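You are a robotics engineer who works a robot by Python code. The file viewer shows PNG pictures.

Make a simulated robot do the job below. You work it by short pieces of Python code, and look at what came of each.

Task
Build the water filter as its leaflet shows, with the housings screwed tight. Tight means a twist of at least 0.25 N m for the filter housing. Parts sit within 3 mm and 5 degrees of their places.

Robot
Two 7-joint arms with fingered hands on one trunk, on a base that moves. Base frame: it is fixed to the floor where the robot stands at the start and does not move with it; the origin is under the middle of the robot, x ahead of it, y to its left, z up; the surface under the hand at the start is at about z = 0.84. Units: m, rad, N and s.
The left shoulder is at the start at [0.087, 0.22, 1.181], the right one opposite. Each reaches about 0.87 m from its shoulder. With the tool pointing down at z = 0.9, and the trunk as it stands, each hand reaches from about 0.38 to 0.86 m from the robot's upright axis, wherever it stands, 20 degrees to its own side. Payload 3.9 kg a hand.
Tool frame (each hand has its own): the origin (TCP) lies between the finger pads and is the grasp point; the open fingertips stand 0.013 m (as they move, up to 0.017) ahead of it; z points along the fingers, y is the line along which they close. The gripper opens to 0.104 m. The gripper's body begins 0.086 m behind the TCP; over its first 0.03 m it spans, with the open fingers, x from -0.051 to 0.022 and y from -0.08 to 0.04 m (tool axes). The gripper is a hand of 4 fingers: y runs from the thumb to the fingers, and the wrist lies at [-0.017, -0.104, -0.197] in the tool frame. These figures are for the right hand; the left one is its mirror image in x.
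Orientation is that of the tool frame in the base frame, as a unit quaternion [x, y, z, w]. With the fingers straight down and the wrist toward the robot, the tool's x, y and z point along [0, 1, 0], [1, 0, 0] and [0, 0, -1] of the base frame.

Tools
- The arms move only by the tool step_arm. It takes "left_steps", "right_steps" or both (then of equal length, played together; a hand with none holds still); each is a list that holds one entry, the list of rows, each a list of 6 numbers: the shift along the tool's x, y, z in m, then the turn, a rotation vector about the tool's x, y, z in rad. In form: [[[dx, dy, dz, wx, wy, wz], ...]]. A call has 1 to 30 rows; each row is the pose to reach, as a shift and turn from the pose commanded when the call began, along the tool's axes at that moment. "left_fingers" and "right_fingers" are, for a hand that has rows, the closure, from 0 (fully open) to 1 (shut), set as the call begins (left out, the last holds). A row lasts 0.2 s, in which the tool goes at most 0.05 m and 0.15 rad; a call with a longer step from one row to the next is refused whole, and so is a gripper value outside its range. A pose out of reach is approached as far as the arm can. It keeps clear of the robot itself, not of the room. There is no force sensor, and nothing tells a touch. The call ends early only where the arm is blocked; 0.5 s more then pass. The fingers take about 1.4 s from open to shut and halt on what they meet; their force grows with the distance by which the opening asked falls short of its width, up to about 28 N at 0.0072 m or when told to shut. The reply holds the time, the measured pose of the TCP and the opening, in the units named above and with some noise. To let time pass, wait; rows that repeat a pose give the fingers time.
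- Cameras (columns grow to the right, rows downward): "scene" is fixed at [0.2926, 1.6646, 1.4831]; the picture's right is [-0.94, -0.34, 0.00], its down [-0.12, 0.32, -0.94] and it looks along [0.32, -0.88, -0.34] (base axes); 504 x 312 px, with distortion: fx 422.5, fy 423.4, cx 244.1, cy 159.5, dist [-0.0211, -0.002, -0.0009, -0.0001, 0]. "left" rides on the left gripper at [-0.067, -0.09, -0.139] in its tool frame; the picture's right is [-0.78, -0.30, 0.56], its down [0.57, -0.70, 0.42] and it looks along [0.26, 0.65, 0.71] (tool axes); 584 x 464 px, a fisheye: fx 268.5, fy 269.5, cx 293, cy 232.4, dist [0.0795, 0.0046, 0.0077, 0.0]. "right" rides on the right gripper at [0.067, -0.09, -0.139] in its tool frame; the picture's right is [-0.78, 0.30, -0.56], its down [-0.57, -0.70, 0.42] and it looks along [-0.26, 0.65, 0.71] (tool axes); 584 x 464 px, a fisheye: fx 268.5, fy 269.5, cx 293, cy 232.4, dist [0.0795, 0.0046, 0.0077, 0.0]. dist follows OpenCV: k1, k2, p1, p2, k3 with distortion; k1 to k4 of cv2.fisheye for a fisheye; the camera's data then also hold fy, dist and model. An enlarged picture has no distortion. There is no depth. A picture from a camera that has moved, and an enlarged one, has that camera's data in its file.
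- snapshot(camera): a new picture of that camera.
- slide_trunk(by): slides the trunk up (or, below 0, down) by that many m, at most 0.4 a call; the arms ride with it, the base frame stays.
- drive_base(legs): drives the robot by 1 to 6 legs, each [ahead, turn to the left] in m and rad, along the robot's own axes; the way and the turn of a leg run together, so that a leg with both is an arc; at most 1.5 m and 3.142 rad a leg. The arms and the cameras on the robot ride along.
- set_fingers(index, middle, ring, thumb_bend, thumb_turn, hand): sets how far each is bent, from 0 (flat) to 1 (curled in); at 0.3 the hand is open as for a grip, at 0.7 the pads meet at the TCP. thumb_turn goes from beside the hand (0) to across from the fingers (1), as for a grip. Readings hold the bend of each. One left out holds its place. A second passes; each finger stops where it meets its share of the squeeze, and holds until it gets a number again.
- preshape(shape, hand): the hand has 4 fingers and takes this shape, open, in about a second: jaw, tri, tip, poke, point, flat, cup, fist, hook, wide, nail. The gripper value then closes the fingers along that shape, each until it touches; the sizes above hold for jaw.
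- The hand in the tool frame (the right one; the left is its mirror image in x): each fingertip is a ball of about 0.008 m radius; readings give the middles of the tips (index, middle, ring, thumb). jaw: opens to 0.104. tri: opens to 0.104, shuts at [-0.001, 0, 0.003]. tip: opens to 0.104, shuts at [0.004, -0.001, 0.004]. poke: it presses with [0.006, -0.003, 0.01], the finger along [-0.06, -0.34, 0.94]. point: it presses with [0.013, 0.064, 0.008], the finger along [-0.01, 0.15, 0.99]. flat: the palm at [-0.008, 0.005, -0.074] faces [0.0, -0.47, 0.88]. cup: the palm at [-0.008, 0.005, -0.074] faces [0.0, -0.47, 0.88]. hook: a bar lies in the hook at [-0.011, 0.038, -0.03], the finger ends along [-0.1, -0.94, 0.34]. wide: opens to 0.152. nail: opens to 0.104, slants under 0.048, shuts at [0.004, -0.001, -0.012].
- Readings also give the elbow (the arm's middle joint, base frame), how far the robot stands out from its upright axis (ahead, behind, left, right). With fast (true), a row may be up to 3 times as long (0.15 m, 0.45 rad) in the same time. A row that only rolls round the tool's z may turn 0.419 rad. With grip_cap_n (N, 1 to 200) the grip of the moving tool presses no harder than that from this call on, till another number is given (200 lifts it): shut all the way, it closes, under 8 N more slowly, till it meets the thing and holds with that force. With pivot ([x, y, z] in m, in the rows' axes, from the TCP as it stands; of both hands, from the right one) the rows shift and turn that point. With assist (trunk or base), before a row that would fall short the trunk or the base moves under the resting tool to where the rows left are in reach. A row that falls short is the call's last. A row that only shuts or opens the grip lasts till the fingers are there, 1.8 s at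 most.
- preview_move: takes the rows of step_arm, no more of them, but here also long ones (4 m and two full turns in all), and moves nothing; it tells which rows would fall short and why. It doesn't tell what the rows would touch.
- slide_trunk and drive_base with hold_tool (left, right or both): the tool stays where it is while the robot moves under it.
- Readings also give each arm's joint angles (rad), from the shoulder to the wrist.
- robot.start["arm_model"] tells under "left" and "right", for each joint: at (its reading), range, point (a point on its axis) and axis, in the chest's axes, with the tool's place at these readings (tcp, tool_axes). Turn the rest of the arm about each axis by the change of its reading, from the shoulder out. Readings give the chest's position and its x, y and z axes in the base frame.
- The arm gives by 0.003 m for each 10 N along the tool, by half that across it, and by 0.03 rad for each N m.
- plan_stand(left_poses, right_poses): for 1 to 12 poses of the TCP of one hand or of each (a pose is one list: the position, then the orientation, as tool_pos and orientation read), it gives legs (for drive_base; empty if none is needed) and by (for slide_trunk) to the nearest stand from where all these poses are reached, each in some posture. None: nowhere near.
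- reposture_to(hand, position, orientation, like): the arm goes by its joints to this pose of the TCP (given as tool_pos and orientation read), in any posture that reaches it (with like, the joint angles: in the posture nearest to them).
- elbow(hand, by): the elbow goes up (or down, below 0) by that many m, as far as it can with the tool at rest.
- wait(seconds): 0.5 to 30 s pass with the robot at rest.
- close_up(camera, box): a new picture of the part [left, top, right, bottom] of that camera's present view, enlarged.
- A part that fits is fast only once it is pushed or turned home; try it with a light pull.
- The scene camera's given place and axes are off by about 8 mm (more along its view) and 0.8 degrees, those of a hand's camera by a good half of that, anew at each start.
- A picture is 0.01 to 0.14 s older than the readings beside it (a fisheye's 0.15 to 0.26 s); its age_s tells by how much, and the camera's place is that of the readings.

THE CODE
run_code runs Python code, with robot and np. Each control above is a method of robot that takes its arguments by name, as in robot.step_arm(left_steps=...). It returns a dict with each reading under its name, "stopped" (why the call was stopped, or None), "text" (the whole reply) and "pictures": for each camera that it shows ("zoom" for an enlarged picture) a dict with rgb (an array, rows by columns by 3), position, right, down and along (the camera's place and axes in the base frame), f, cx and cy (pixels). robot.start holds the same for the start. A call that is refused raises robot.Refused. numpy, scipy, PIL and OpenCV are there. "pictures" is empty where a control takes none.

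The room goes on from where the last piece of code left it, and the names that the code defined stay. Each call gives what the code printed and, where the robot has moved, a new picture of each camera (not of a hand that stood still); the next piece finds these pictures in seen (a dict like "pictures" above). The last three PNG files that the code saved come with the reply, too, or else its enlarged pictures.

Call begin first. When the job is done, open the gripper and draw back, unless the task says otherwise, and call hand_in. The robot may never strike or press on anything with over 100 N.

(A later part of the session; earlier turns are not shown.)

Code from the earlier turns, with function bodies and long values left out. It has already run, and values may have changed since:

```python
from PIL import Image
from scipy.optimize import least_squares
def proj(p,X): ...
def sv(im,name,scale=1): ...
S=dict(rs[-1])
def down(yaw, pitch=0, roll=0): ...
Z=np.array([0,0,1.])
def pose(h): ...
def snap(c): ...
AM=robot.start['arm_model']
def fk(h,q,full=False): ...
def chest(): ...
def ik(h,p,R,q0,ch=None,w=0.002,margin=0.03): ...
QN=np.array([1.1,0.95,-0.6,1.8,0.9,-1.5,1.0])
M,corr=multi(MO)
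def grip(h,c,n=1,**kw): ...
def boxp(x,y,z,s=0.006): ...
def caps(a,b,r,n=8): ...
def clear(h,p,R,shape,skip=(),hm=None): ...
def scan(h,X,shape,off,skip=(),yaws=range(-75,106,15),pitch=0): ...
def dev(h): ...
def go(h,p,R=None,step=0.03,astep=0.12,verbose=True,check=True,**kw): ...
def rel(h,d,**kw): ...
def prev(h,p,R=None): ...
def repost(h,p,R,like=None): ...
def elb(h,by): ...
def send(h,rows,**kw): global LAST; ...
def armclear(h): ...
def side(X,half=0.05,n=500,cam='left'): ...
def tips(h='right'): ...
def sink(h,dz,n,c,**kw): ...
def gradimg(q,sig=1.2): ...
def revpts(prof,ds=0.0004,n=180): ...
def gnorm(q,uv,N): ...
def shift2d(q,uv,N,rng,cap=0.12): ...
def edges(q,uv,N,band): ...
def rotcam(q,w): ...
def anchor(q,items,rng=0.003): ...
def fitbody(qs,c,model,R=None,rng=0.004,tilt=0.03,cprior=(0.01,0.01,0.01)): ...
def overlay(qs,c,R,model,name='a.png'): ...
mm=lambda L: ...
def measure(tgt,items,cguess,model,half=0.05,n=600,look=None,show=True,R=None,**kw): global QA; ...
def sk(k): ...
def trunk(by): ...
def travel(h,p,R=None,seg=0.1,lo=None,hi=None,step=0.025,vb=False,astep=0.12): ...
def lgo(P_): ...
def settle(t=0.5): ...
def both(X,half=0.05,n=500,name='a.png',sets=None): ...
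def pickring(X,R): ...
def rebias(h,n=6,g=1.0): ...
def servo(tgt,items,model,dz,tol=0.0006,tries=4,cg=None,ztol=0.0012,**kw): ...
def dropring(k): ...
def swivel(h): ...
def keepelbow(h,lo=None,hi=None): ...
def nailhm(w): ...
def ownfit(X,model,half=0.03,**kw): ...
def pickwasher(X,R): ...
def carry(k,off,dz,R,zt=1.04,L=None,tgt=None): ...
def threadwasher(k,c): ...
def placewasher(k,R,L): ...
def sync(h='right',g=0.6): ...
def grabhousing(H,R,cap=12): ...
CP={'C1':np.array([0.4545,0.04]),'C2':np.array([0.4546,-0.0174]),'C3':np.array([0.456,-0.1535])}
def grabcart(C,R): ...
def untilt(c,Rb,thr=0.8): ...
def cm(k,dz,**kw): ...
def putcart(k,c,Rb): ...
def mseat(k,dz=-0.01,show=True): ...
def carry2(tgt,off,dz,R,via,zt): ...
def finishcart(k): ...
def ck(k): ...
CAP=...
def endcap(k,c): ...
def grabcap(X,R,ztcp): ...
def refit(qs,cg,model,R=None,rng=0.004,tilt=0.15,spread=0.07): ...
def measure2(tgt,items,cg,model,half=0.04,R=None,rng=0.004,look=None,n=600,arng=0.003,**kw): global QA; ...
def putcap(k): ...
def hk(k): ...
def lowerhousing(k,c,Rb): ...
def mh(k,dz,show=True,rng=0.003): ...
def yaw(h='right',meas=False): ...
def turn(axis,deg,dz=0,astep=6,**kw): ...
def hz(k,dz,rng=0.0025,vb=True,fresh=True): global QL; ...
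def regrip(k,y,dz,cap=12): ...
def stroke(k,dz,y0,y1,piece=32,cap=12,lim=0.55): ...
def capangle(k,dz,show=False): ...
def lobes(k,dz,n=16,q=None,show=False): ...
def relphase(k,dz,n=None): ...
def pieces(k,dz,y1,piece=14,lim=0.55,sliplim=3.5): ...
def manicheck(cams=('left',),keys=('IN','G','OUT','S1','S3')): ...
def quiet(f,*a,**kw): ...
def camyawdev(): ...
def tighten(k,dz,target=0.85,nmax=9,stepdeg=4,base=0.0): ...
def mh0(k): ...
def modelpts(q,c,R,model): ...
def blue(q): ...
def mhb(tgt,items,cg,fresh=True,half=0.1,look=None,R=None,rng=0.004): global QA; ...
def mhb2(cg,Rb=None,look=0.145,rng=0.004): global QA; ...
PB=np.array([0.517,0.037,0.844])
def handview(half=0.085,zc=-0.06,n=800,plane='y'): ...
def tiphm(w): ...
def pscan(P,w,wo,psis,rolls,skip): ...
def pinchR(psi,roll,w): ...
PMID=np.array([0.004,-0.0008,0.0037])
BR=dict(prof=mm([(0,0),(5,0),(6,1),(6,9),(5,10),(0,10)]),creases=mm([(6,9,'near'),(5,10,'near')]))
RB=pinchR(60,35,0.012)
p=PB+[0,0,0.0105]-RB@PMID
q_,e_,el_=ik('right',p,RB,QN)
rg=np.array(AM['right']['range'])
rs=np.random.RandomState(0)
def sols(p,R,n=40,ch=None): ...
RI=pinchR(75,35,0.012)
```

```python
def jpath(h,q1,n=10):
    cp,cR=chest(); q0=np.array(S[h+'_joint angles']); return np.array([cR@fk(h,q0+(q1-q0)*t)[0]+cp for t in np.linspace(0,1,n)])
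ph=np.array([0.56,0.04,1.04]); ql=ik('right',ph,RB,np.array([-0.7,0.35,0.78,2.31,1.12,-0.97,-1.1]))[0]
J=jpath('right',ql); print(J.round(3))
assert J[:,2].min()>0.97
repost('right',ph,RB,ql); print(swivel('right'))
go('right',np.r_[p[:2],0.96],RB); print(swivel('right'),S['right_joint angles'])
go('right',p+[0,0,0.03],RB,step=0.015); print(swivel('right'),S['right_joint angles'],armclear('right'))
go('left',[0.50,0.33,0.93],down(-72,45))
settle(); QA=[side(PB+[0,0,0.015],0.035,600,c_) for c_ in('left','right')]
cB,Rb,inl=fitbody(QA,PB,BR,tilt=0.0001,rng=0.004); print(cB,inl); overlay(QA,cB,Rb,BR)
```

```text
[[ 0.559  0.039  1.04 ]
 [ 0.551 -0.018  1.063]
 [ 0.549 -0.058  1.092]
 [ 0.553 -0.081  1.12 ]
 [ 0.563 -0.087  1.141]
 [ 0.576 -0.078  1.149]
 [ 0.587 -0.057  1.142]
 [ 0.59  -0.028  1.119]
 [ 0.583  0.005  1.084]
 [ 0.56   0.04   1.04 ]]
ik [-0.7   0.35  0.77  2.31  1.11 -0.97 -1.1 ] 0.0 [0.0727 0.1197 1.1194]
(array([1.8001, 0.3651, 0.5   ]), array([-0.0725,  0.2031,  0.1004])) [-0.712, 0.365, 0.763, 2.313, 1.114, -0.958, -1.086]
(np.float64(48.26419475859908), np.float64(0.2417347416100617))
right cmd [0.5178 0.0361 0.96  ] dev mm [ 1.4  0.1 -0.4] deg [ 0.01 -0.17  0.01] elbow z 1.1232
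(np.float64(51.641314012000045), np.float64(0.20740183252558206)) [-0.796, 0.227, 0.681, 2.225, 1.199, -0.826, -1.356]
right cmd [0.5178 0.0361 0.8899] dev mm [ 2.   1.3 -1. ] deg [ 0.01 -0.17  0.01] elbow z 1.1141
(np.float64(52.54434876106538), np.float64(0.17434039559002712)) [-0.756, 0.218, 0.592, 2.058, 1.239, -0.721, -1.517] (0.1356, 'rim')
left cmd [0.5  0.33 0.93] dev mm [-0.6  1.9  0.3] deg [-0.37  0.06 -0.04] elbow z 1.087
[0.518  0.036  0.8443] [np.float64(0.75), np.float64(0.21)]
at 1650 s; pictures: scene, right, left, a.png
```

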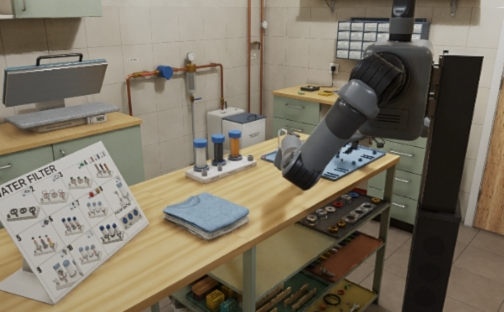

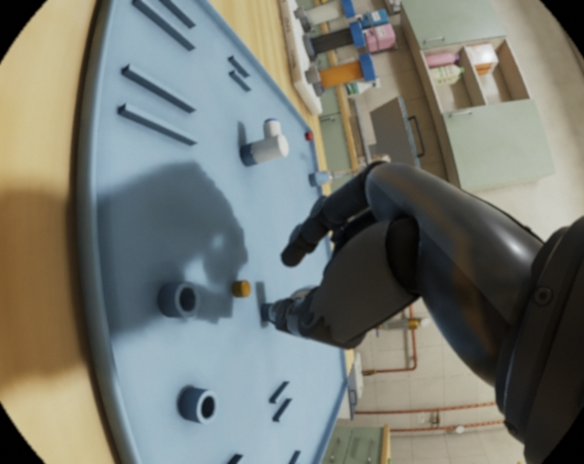

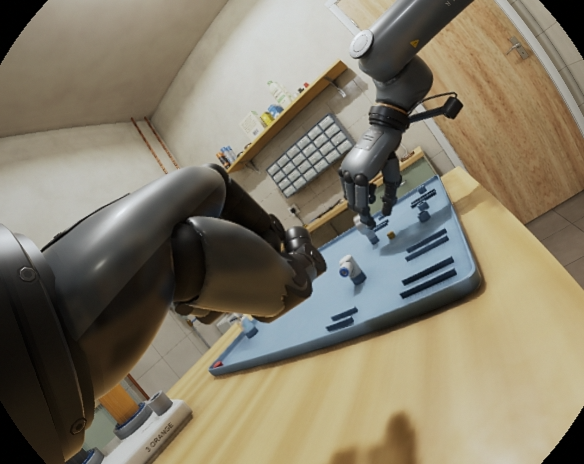

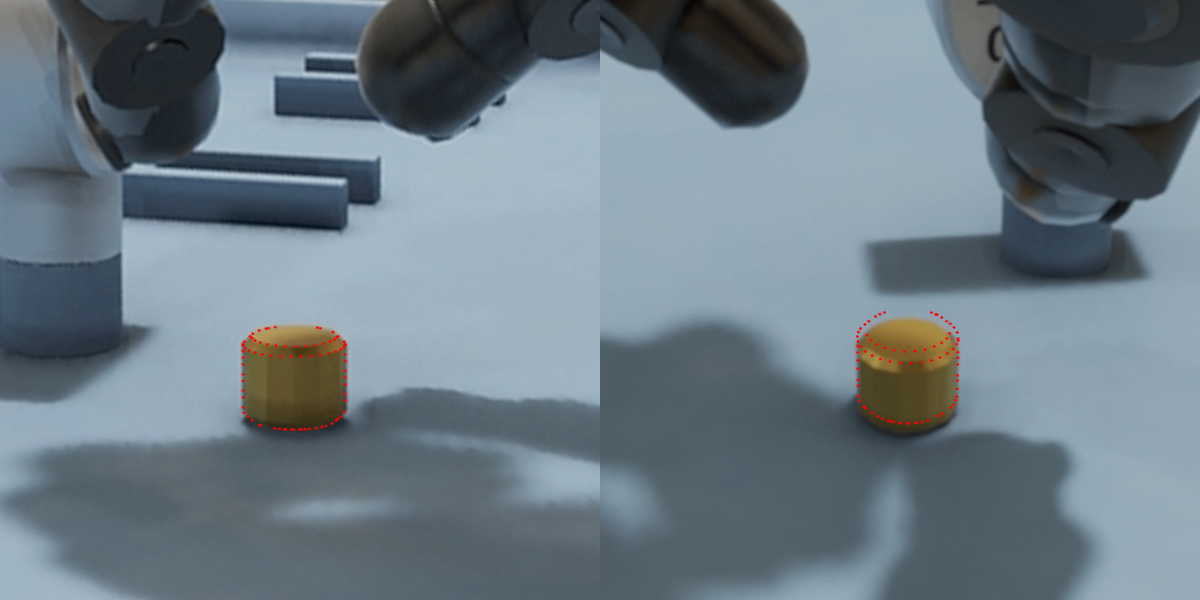

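```python
def ballpts(q,tipsT,p,R):
    Ps=[];Ns=[]
    for b,back,r in zip(tipsT,(np.array([0.05,0.5,-0.87]),np.array([0,-0.47,-0.88])),(0.008,0.0083)):
        X=p+R@b; a=X-q['position']; a/=np.linalg.norm(a); e1=np.cross(a,Z); e1/=np.linalg.norm(e1); e2=np.cross(a,e1)
        th=np.linspace(0,2*np.pi,80,endpoint=False); D=np.outer(np.cos(th),e1)+np.outer(np.sin(th),e2); kk=D@(R@back)<0.05
        Pw=X+r*D[kk]; n=proj(q,Pw+0.001*D[kk])-proj(q,Pw); Ps.append(Pw); Ns.append(n/np.linalg.norm(n,axis=1)[:,None])
    return np.vstack(Ps),np.vstack(Ns)
def tipanchor(q,tipsT,rng=0.003):
    p,R=pose('right'); Pw,N=ballpts(q,tipsT,p,R); gnorm(q,np.zeros((1,2)),np.zeros((1,2)))
    px=q['f']/np.linalg.norm(Pw.mean(0)-q['position']); uv=proj(q,Pw); sh=shift2d(q,uv,N,int(rng*px)); w=np.zeros(3)
    for it in range(2):
        e,g=edges(q,uv+sh if it==0 else proj(rotcam(q,w),Pw),N,4)
        f=lambda w: np.r_[((proj(rotcam(q,w),Pw[g])-e[g])*N[g]).sum(1),w@q['along']/0.0007]
        w=least_squares(f,w,loss='cauchy',f_scale=1.5,x_scale=1e-3).x
    r=f(w)[:-1]; q=rotcam(q,w); q['anch']=(np.round(sh/px*1000,1),round((abs(r)<2).sum()/len(N),2)); q['apts']=np.repeat(Pw,2,0); return q
def tipsnom(w):
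    d=np.sqrt((w+0.0163)**2-0.0085**2)/2
    return np.array([[0.0085,d-0.0008,0.0037],[0,-d-0.0008,0.0037]])
def curw():
    t=np.array(S['right_fingertips'])[[0,3]]; return np.linalg.norm(t[0]-t[1])-0.0163
def relfit(cg,model,w=None,half=0.035,look=None,rng=0.003,tilt=0.0001,R=None):
    global QA
    settle(); w=curw() if w is None else w; p,Rt=pose('right'); mid=p+Rt@PMID
    look=(mid+cg)/2 if look is None else look
    QA=[tipanchor(side(look,half,600,c_),tipsnom(w)) for c_ in('left','right')]
    c,Rb,inl=fitbody(QA,cg,model,tilt=tilt,rng=rng,R=R); overlay(QA,c,Rb,model)
    print('w %.1f'%(w*1000),'pinch minus part (mm)',((mid-c)*1000).round(2),'part',c,'tilt',np.degrees(Rb[:2,2]).round(1),np.array(inl),[q['anch'] for q in QA]); return mid-c,c,Rb
sync(); go('right',cB+[0,0,0.0205]-RB@PMID,RB,step=0.007)
e,c,Rb=relfit(cB,BR)
```

```text
right cmd [0.5189 0.035  0.8702] dev mm [ 0.8 -0.3 -0. ] deg [ 0.01 -0.17  0.01] elbow z 1.1101
w 23.9 pinch minus part (mm) [ 0.19 -0.82 21.96] part [0.5186 0.0364 0.8431] tilt [ 0. -0.] [0.75 0.79] [(array([ 0.5, -1.4]), np.float64(0.52)), (array([0.7, 0.2]), np.float64(0.43))]
at 1651 s; pictures: scene, right, a.png
```

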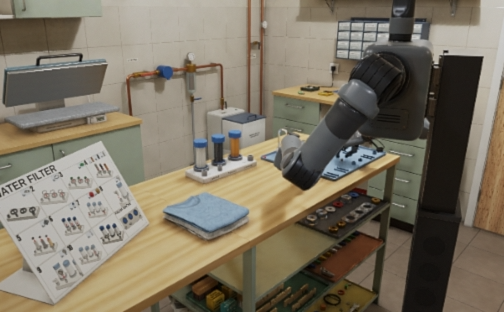

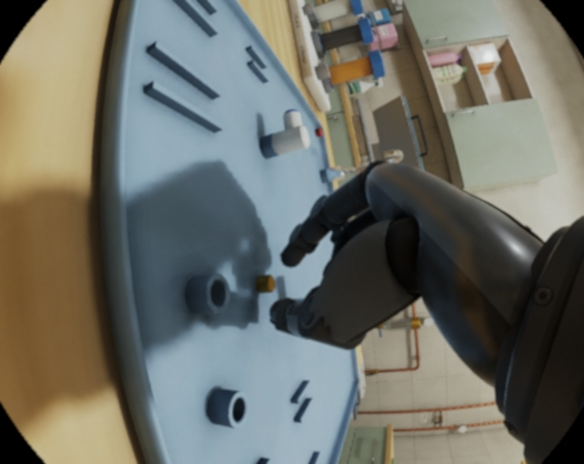

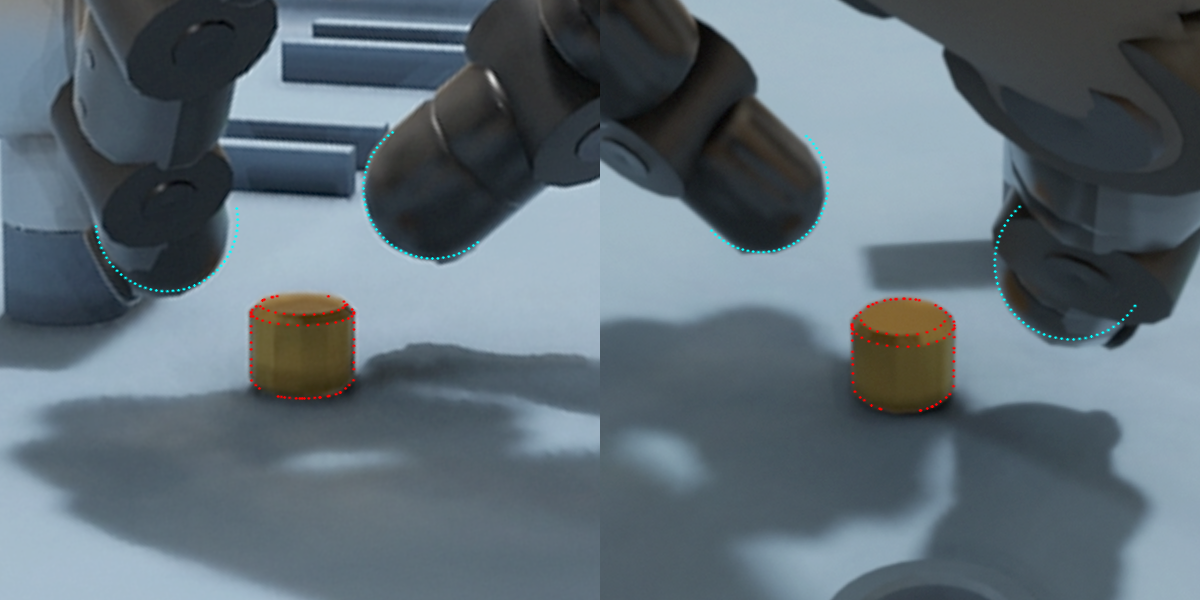

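```python
rel('right',[-e[0]*0.8,-e[1]*0.8,0.011-e[2]],step=0.003)
e,c,Rb=relfit(c,BR,half=0.03)
```

```text
right cmd [0.5187 0.0357 0.8592] dev mm [ 1.  -1.3  1. ] deg [-0.03 -0.17  0.1 ] elbow z 1.1078
w 24.9 pinch minus part (mm) [-0.1  -1.56 11.91] part [0.5188 0.037  0.8426] tilt [-0. -0.] [0.72 0.25] [(array([ 0.9, -1.7]), np.float64(0.61)), (array([0.9, 0.4]), np.float64(0.54))]
at 1653 s; pictures: scene, right, a.png
```

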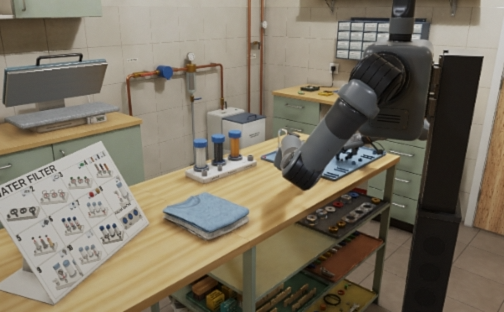

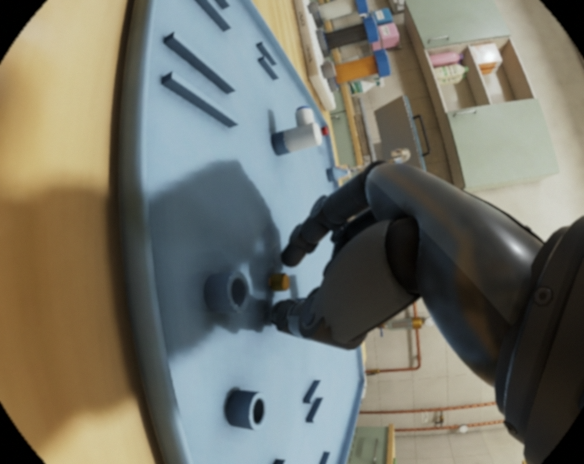

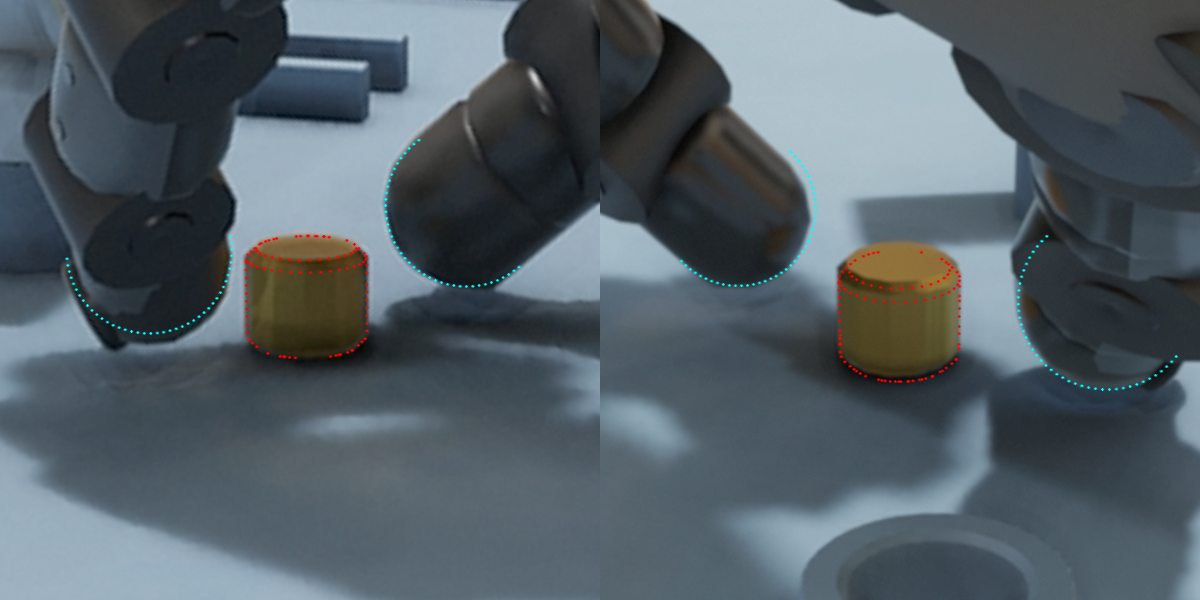

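```python
rel('right',[0.0001,0.0013,-0.0018],step=0.003)
e,c,Rb=relfit(c,BR,half=0.03)
```

```text
right cmd [0.5188 0.037  0.8574] dev mm [-0.2 -1.   2.4] deg [-0.16 -0.26  0.08] elbow z 1.1084
w 24.9 pinch minus part (mm) [-0.45 -0.15 11.98] part [0.5182 0.0369 0.8423] tilt [-0. -0.] [0.71 0.32] [(array([ 0.3, -2.2]), np.float64(0.65)), (array([2.1, 1. ]), np.float64(0.37))]
at 1654 s; pictures: scene, a.png
```

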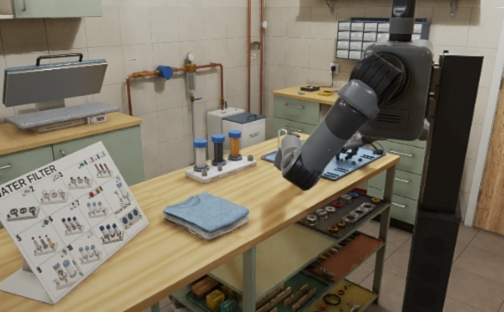

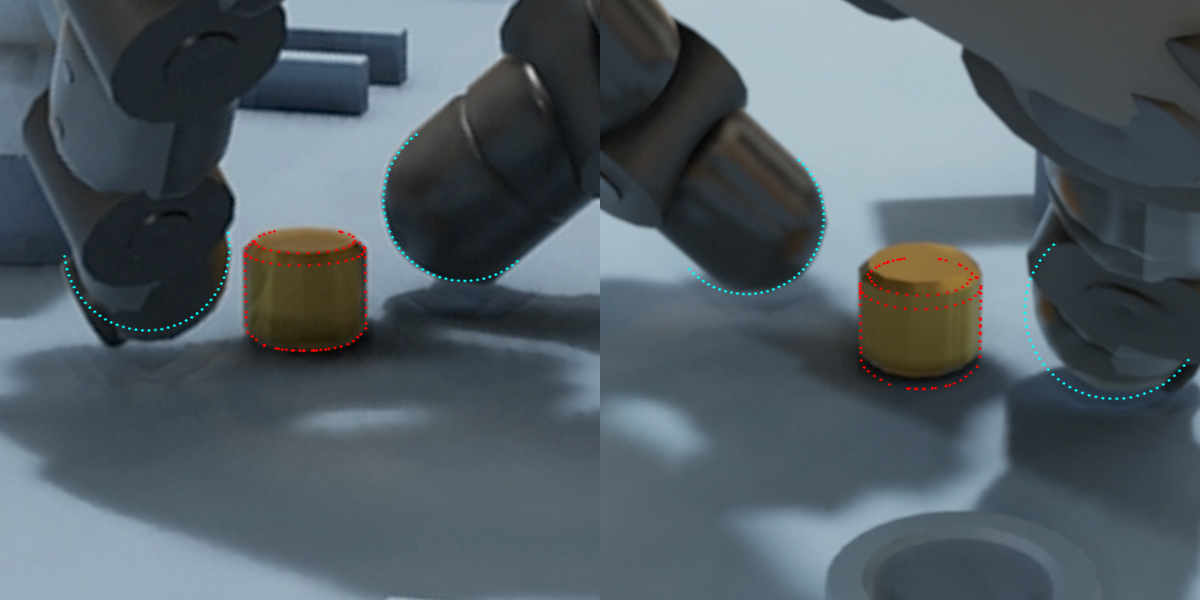

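```python
rel('right',[0,0,0.001],step=0.003,verbose=False)
grip('right',0.84,2,grip_cap_n=4)
rel('right',[0.0003,0,-0.001],step=0.003)
e,c,Rb=relfit(c,BR,half=0.025)
```

```text
right cmd [0.5191 0.037  0.8574] dev mm [-0.1  0.6  1.3] deg [-0.09 -0.28  0.2 ] elbow z 1.1089
w 17.0 pinch minus part (mm) [-0.69  0.04 11.45] part [0.5189 0.0387 0.8421] tilt [ 0. -0.] [0.63 0.52] [(array([ 0.5, -1.7]), np.float64(0.58)), (array([ 2. , -0.6]), np.float64(0.6))]
at 1657 s; pictures: scene, right, a.png
```

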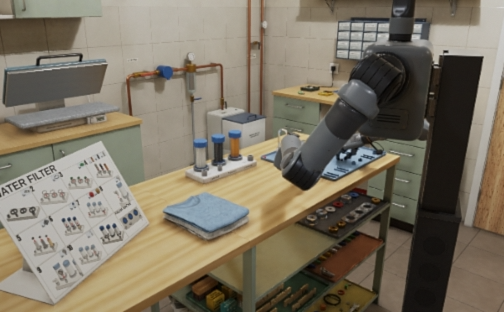

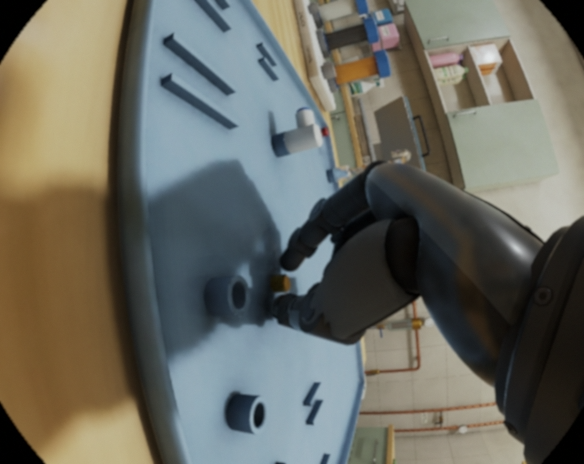

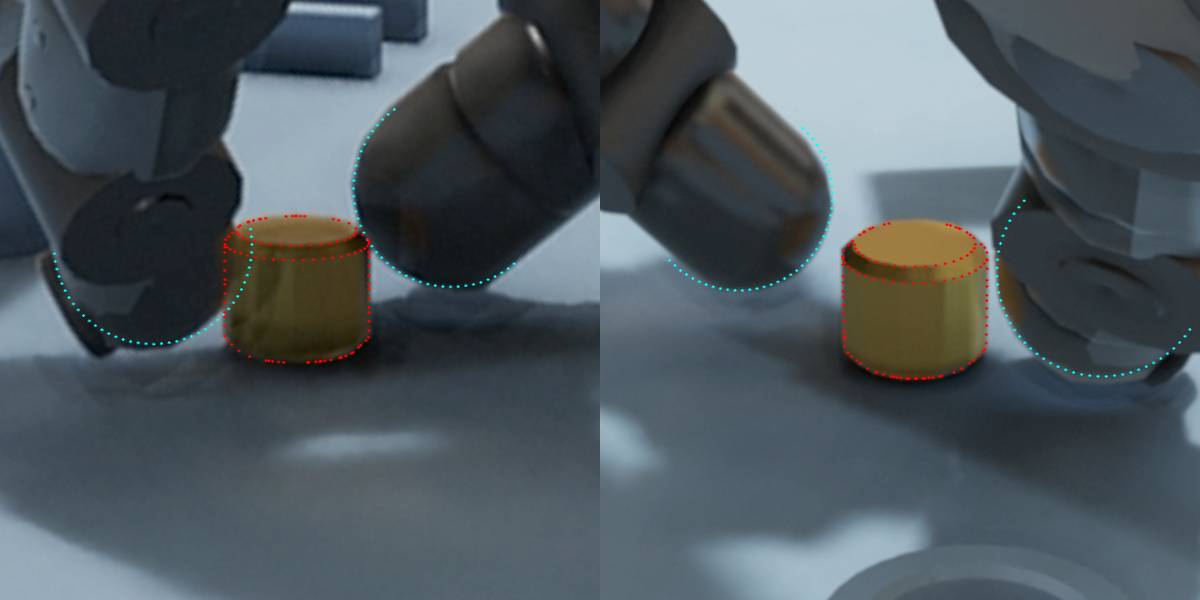

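```python
rel('right',[0.0005,0,-0.0015],step=0.003)
e,c,Rb=relfit(c,BR,half=0.025); print(S['right_fingertips'])
```

```text
right cmd [0.5196 0.037  0.8559] dev mm [-0.4  1.1  4.4] deg [-0.32 -0.35  0.15] elbow z 1.1083
w 17.4 pinch minus part (mm) [-0.28  0.56 11.36] part [0.5185 0.0384 0.8436] tilt [-0. -0.] [0.62 0.52] [(array([1.4, 1.8]), np.float64(0.62)), (array([-0.6,  0.2]), np.float64(0.48))]
[[0.0078, 0.0152, 0.0042], [-0.0105, -0.0046, -0.0461], [-0.0296, -0.0068, -0.0541], [-0.0013, -0.0173, 0.0042]]
at 1658 s; pictures: scene, right, a.png
```

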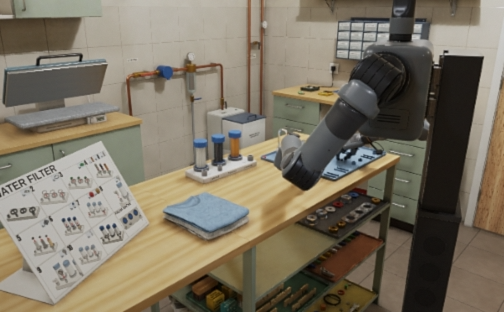

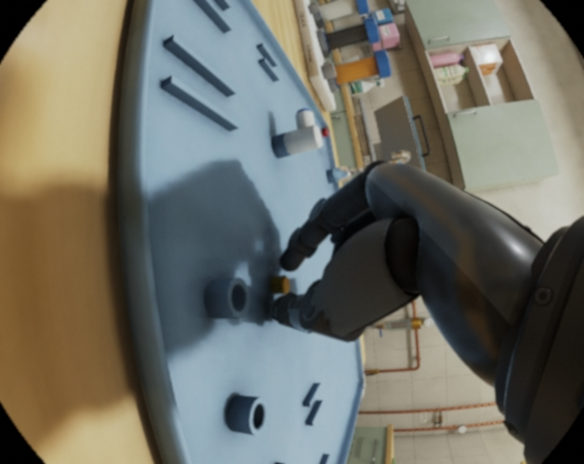

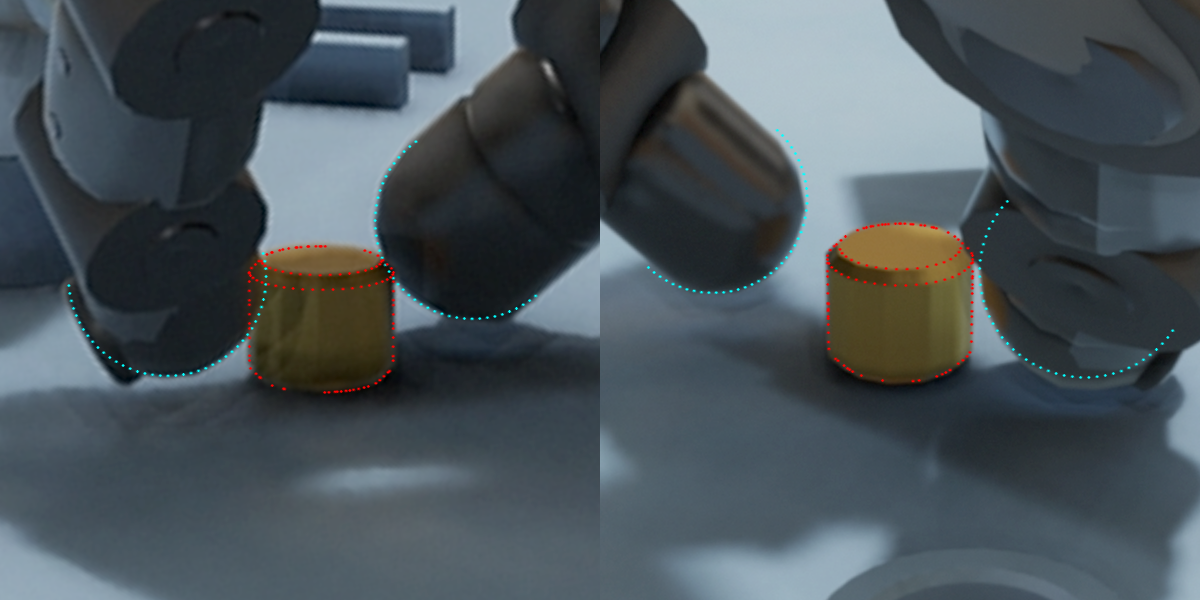

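```python
rel('right',[0,0,0.0022],step=0.003)
grip('right',1.0,3,grip_cap_n=4); settle(); print(S['right_finger_gap'],S['right_fingertips'],dev('right')[0])
e,c,Rb=relfit(c,BR,half=0.025,tilt=0.1); a0=np.array(Image.open('a.png'))
rel('right',[0,0,0.016],step=0.003)
e,c,Rb=relfit(c+[0,0,0.015],BR,half=0.025,tilt=0.1); a1=np.array(Image.open('a.png'))
sv(np.vstack([a0,a1]),'a.png'); print(S['right_finger_gap'])
```

```text
right cmd [0.5196 0.037  0.8581] dev mm [-0.8 -0.3  2.3] deg [-0.05 -0.28  0.11] elbow z 1.1077
0.0046 [[0.0077, 0.0102, 0.0047], [-0.0109, -0.0031, -0.0532], [-0.0293, -0.0046, -0.0605], [-0.0021, -0.0122, 0.0028]] [-0.5118  1.2994  0.6523]
w 8.2 pinch minus part (mm) [-0.42  1.05 11.23] part [0.5186 0.0381 0.8422] tilt [-0.4 -0. ] [0.25 0.3 ] [(array([ 0.5, -0.2]), np.float64(0.55)), (array([ 2.8, -1.7]), np.float64(0.27))]
right cmd [0.5196 0.037  0.8741] dev mm [ 0.2 -2.3 -0.4] deg [ 0.08 -0.2   0.14] elbow z 1.11
w -3.5 pinch minus part (mm) [-1.95 -4.95  8.65] part [0.5209 0.0405 0.8597] tilt [-1.3  4. ] [0.25 0.13] [(array([-0.1,  0.2]), np.float64(0.42)), (array([ 0.6, -0.2]), np.float64(0.42))]
0.0001
at 1664 s; pictures: scene, right, a.png
```

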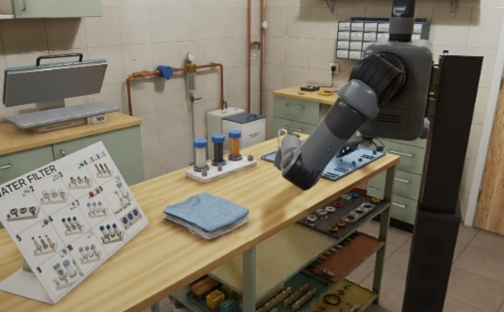

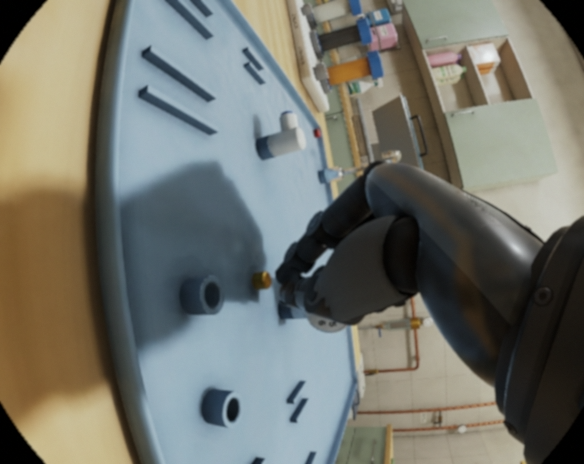

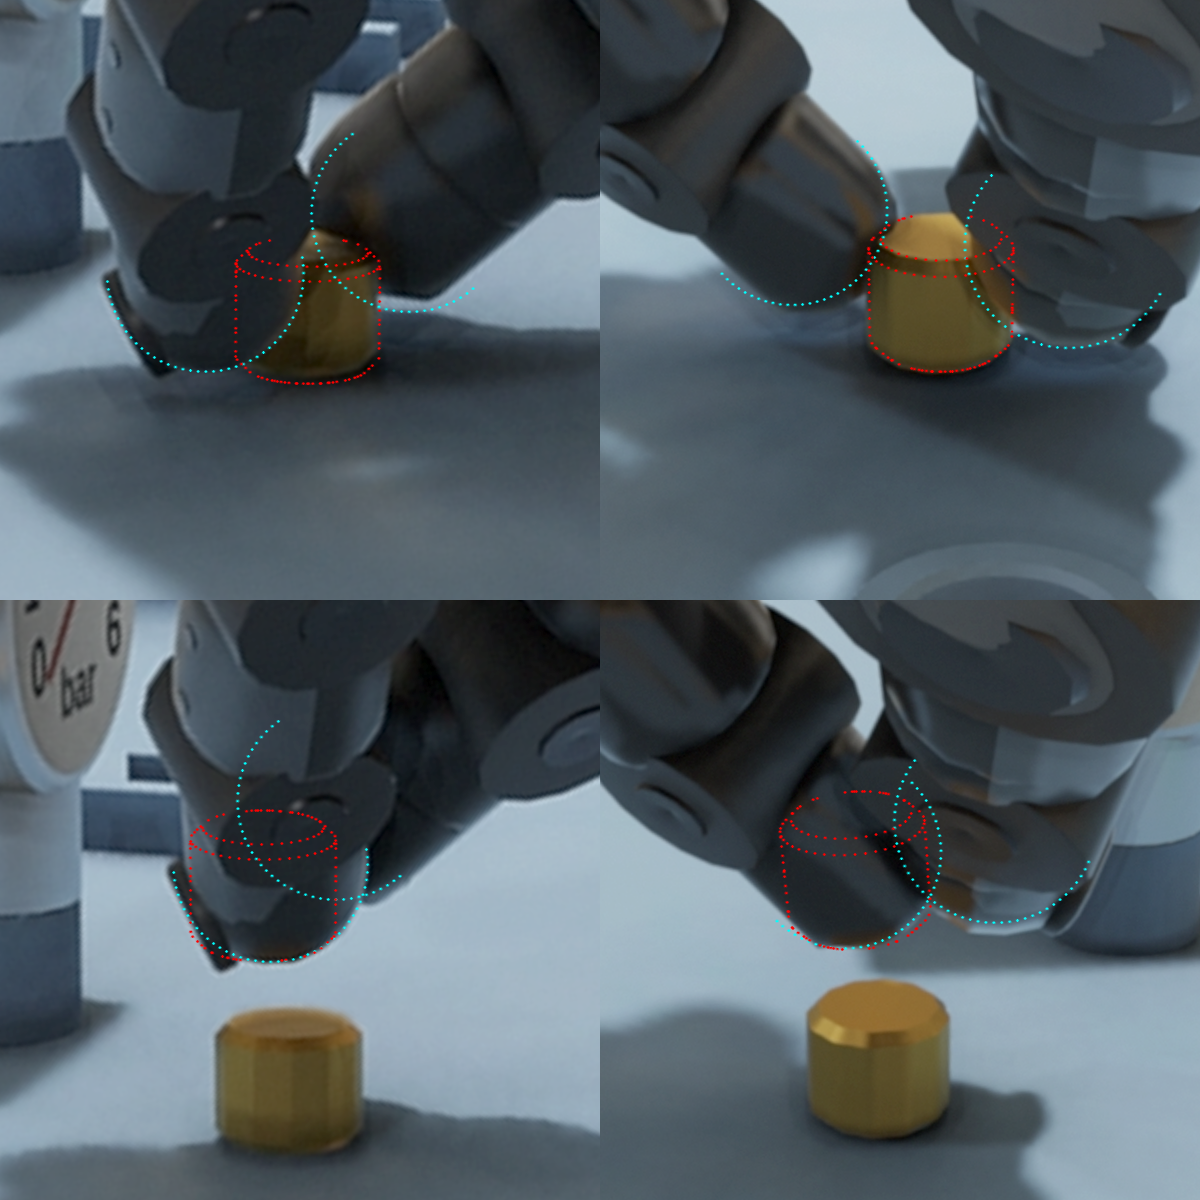

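```python
rel('right',[0,0,0.04],step=0.01); grip('right',0.7,2); settle()
fr=snap('right'); fl=snap('left')
im=fr['rgb']; sv(im,'b.png')
qs=[side([0.47,0.02,0.85],0.07,700,c_) for c_ in('left','right')]
sv(np.hstack([q['rgb'] for q in qs]),'a.png'); print(CP)
```

```text
right cmd [0.5196 0.037  0.9141] dev mm [-1.2 -1.3 -0.3] deg [ 0.08 -0.2   0.14] elbow z 1.1224
{'C1': array([0.4545, 0.04  ]), 'C2': array([ 0.4546, -0.0174]), 'C3': array([ 0.456 , -0.1535])}
at 1667 s; pictures: scene, right, b.png, a.png
```

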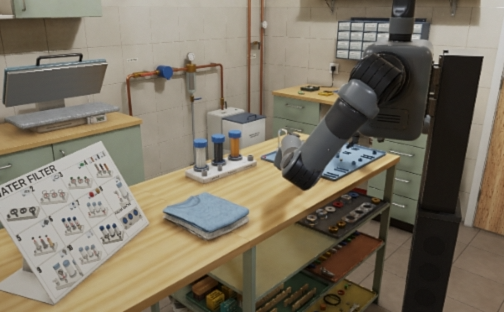

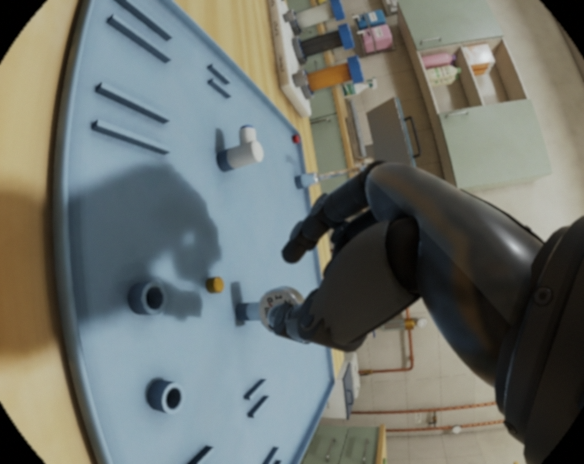

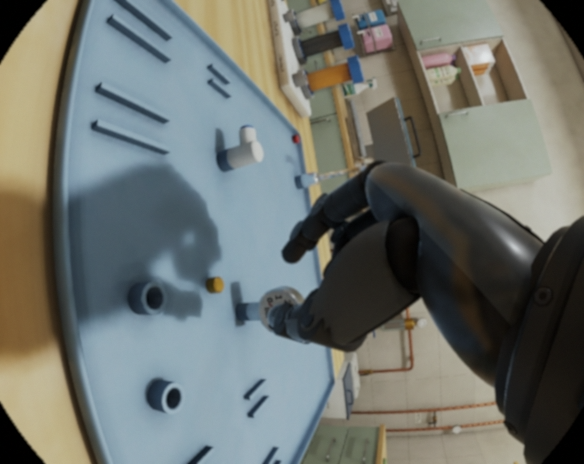

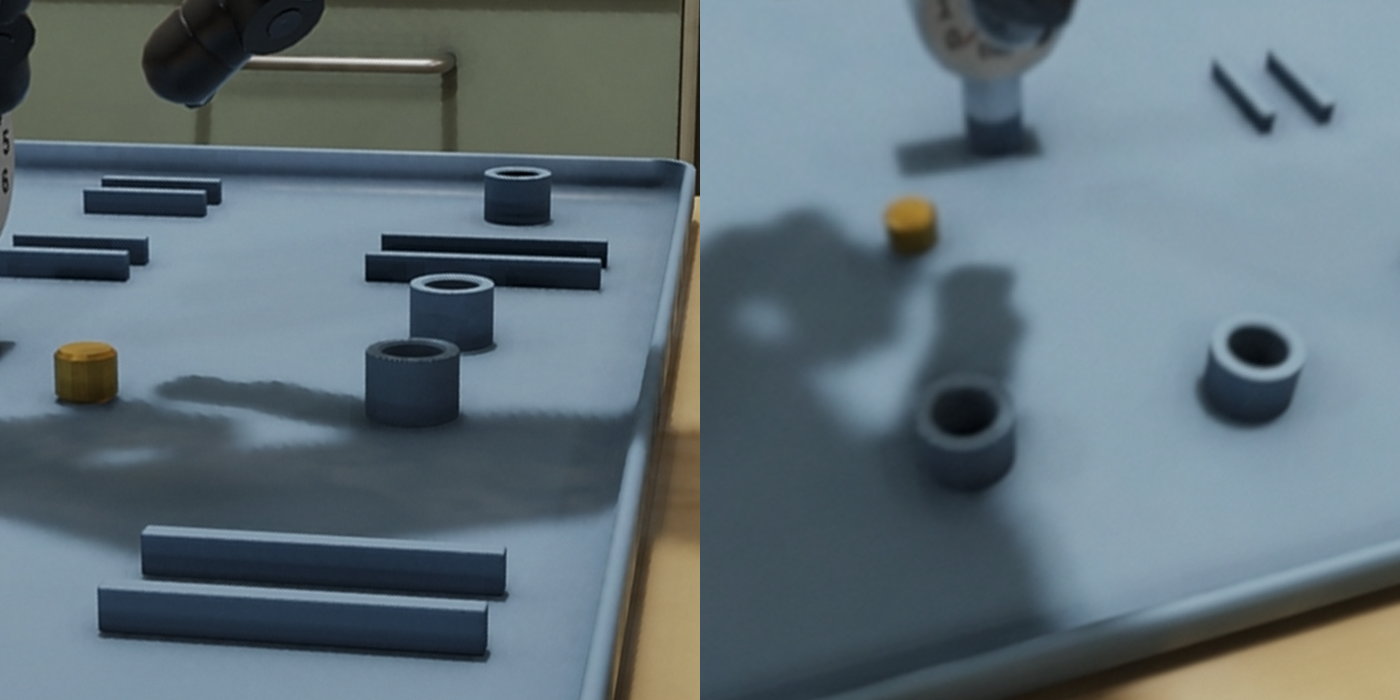

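```python
print(CAP)
X=np.array([0.4545,0.04,0.857])
qs=[side(X,0.015,750,c_) for c_ in('left','right')]
sv(np.hstack([(255*(q['rgb']/255.)**0.55).astype(np.uint8) for q in qs]),'a.png')
```

```text
{'prof': [(0.0, 0.0115), (0.0062, 0.0115), (0.0075, 0.010199999999999999), (0.0075, 0.0), (0.0159, 0.0), (0.0159, -0.0025), (0.0054, -0.0025), (0.0054, -0.0132), (0.004200000000000001, -0.0145), (0.0, -0.0145)], 'creases': [(0.0159, 0.0, 'near'), (0.0159, -0.0025, 'near')], 'zhi': 0.0002}
at 1667 s; pictures: a.png
```

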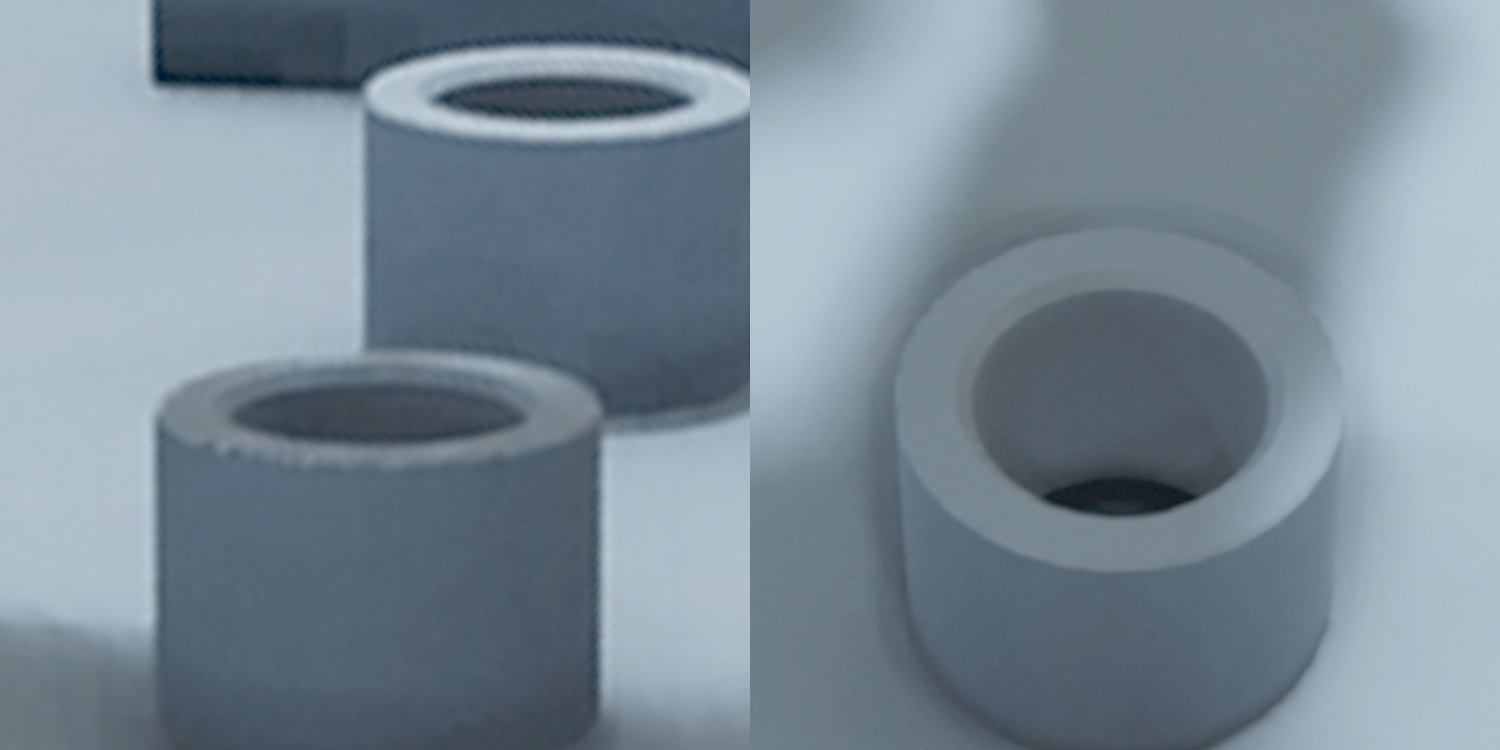

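```python
def nailhm2(w):
    e=(w-0.0165)/2; L=[]
    ch=lambda pts,r: [L.append(caps(a,b,r,6)) for a,b in zip(pts[:-1],pts[1:])]
    ch([(0.012,0.031,-0.08),(0.011,0.045+0.7*e,-0.040),(0.010,0.030+0.9*e,-0.017)],0.0115); ch([(0.010,0.030+0.9*e,-0.017),(0.0094,0.0157+e,-0.012)],0.0085)
    ch([(0.008,-0.031,-0.095),(0.005,-0.041-0.3*e,-0.07)],0.017); ch([(0.003,-0.049-0.6*e,-0.052),(0.0,-0.040-0.9*e,-0.018)],0.013); ch([(0.0,-0.040-0.9*e,-0.018),(0.0,-0.0161-e,-0.012)],0.009)
    for x in(-0.011,-0.032):
        ch([(x,0.031,-0.078),(x,0.031,-0.03),(x,0.003,-0.031),(x,-0.007,-0.052)],0.0105)
    for x in(-0.032,-0.011,0.008): ch([(x,0.028,-0.079),(x,-0.01,-0.098)],0.014)
    for x in(-0.03,-0.005): ch([(x,-0.02,-0.103),(x,-0.045,-0.118)],0.025)
    L.append(caps((-0.017,-0.062,-0.138),(-0.017,-0.104,-0.197),0.042,8))
    L.append(caps((0.067,-0.09,-0.139),(0.072,-0.103,-0.153),0.025,3)); L.append(caps((0.067,-0.09,-0.139),(0.0,-0.075,-0.155),0.012,6))
    return np.vstack(L)
MIR=np.array([-1,1,1]); QNL=np.array(S['left_joint angles'])
def nscan(h,P,wo,yaws,skip,ch=None):
    off=np.array([0.0047,0,-0.003])*(MIR if h=='left' else 1); out=[]
    for y in yaws:
        R=down(y); p=np.array(P)-R@off; e=min(ik(h,p,R,q0,ch=ch)[1] for q0 in ((QN,np.array(S['right_joint angles'])) if h=='right' else (QNL,np.array([1.1,0.95,-0.6,1.8,0.9,-1.5,1.]))))
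        cl=clear(h,p,R,None,skip,nailhm2(wo)); out.append('%d:%.0f%s%s'%(y,cl[0]*1000,cl[1],'' if e<0.002 else '(X)'))
    print(h,' '.join(out))
nscan('right',[0.5187,0.038,0.844],0.022,range(-135,136,15),('brass',))
nscan('left',[0.5187,0.038,0.844],0.022,range(-135,136,15),('brass',))
print('IN'); nscan('left',M['IN'],0.022,range(-30,136,15),('IN',)); nscan('right',M['IN'],0.022,range(-120,136,15),('IN',))
print('OUT'); nscan('right',M['OUT'],0.025,range(-120,1,15),('OUT',))
print(S['left_joint angles'],np.array(AM['left']['range']).round(2).tolist())
```

```text
right -135:32gauge -120:27gauge -105:21gauge -90:12gauge -75:-0gauge -60:-8gauge -45:-20gauge -30:-11gauge -15:-6gauge 0:-9gauge 15:-20gauge 30:-13gauge 45:-9gauge 60:-9gauge 75:-7gauge 90:1gauge 105:1gauge 120:-10gauge 135:-19gauge
left -135:-9gauge(X) -120:-9gauge(X) -105:-12gauge(X) -90:-17gauge(X) -75:-12gauge(X) -60:-6gauge(X) -45:-8gauge(X) -30:-20gauge(X) -15:-11gauge(X) 0:-0gauge(X) 15:10gauge(X) 30:19gauge(X) 45:26gauge(X) 60:31gauge(X) 75:24gauge(X) 90:14gauge(X) 105:4gauge(X) 120:-7gauge(X) 135:-14gauge(X)
IN
left -30:-16S1(X) -15:-16S1(X) 0:-7S1(X) 15:4S1(X) 30:14S1(X) 45:22S1(X) 60:16S2(X) 75:8S2(X) 90:10S2(X) 105:4S1(X) 120:-6S1(X) 135:-15S1(X)
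right -120:25S1(X) -105:22S1(X) -90:14S1(X) -75:3S1(X) -60:-8S1(X) -45:-16S1(X) -30:-16S1 -15:-7S1 0:-10S1 15:-17S1 30:-17S1 45:-11S1 60:-13S1 75:-20S1(X) 90:-25S1(X) 105:-24S1(X) 120:-21S1(X) 135:-18S1(X)
OUT
right -120:-3S3(X) -105:7S3 -90:9S2 -75:9S2 -60:21S2 -45:20S3 -30:12S3 -15:0S3 0:-11S3
[0.543, 0.23, -1.138, 1.543, 1.866, -0.396, -1.316] [[-1.15, 2.97], [-0.4, 2.57], [-2.57, 2.57], [0.03, 2.51], [-2.86, 2.86], [-2.01, 2.01], [-3.0, 3.0]]
at 1667 s; pictures: none, as the robot has not moved
```

```python
def bestik(h,p,R,ch,n=8):
    rg_=np.array(AM[h]['range']); best=None
    for i in range(n):
        q0=[np.array(S[h+'_joint angles']),QN][i] if i<2 else rg_[:,0]+rs.rand(7)*(rg_[:,1]-rg_[:,0])
        s=ik(h,p,R,q0,ch=ch,w=0.001)
        if best is None or s[1]<best[1]-1e-4: best=s
        if best[1]<0.0008: break
    return best
cp,cR=chest(); print(cp, [ (cR@fk(h,S[h+'_joint angles'],True)[2][1]+cp).round(3) for h in('left','right')])
for zc in (1.33,1.25,1.18,1.12,1.06):
    ch=(np.r_[cp[:2],zc],cR); out=[]
    for y in (30,45,60):
        R=down(y); s=bestik('left',M['IN']+[0,0,-0.003],R,ch,4); out.append((y,round(float(s[1]),3),s[0].round(1).tolist(),s[2].round(2).tolist()))
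    print(zc,out, 'right -80:',round(bestik('right',M['IN'],down(-80),ch,3)[1],3))
print({k_:v for k_,v in S.items() if 'stand' in k_ or 'chest' in k_})
```

```text
[0.0671 0.4639 1.3284] [array([0.067, 0.7  , 1.331]), array([0.195, 0.275, 1.334])]
1.33 [(30, 0.026, [1.4, -0.2, -2.3, 0.4, 1.5, -0.7, 1.5], [0.34, 0.65, 1.23]), (45, 0.04, [1.4, -0.2, -2.3, 0.4, 1.5, -0.8, 1.7], [0.34, 0.64, 1.23]), (60, 0.057, [1.4, -0.3, -2.3, 0.4, 1.5, -1.0, 1.9], [0.34, 0.64, 1.23])] right -80: 0.069
1.25 [(30, 0.002, [1.5, -0.2, -2.1, 0.4, 1.5, -0.8, 1.3], [0.35, 0.65, 1.18]), (45, 0.017, [1.5, -0.2, -2.2, 0.4, 1.5, -1.0, 1.6], [0.35, 0.64, 1.18]), (60, 0.035, [1.5, -0.2, -2.1, 0.4, 1.5, -1.1, 1.8], [0.35, 0.63, 1.19])] right -80: 0.049
1.18 [(30, 0.0, [1.6, 0.1, -1.8, 0.8, 1.2, -1.0, 1.5], [0.37, 0.71, 1.17]), (45, 0.003, [1.5, -0.4, 1.2, 0.3, 1.7, 1.1, -2.2], [0.36, 0.64, 1.14]), (60, 0.021, [1.6, -0.2, -2.0, 0.4, 1.5, -1.2, 1.7], [0.36, 0.63, 1.15])] right -80: 0.037
1.12 [(30, 0.0, [1.7, 0.2, -1.7, 0.9, 1.2, -1.1, 1.4], [0.37, 0.72, 1.14]), (45, 0.0, [1.5, -0.2, 0.2, 0.3, 2.6, 1.3, -2.2], [0.36, 0.66, 1.1]), (60, 0.015, [1.6, -0.4, 1.2, 0.3, 1.6, 1.3, -2.0], [0.36, 0.63, 1.12])] right -80: 0.031
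1.06 [(30, 0.0, [1.6, 0.2, -1.3, 0.9, 0.9, -1.3, 1.3], [0.37, 0.73, 1.06]), (45, 0.0, [1.5, -0.2, 0.1, 0.4, 2.8, 1.4, -2.2], [0.37, 0.67, 1.06]), (60, 0.012, [1.7, -0.4, 1.3, 0.4, 1.6, 1.4, -2.1], [0.36, 0.63, 1.08])] right -80: 0.029
{'stands out': [0.43, 0.241, 0.314, 0.583], 'chest position': [0.2465, 0.3987, 1.3284], 'chest axes': [[0.9981, -0.0614, -0.0001], [0.0614, 0.9981, 0.0002], [0.0001, -0.0002, 1.0]]}
at 1667 s; pictures: none, as the robot has not moved
```

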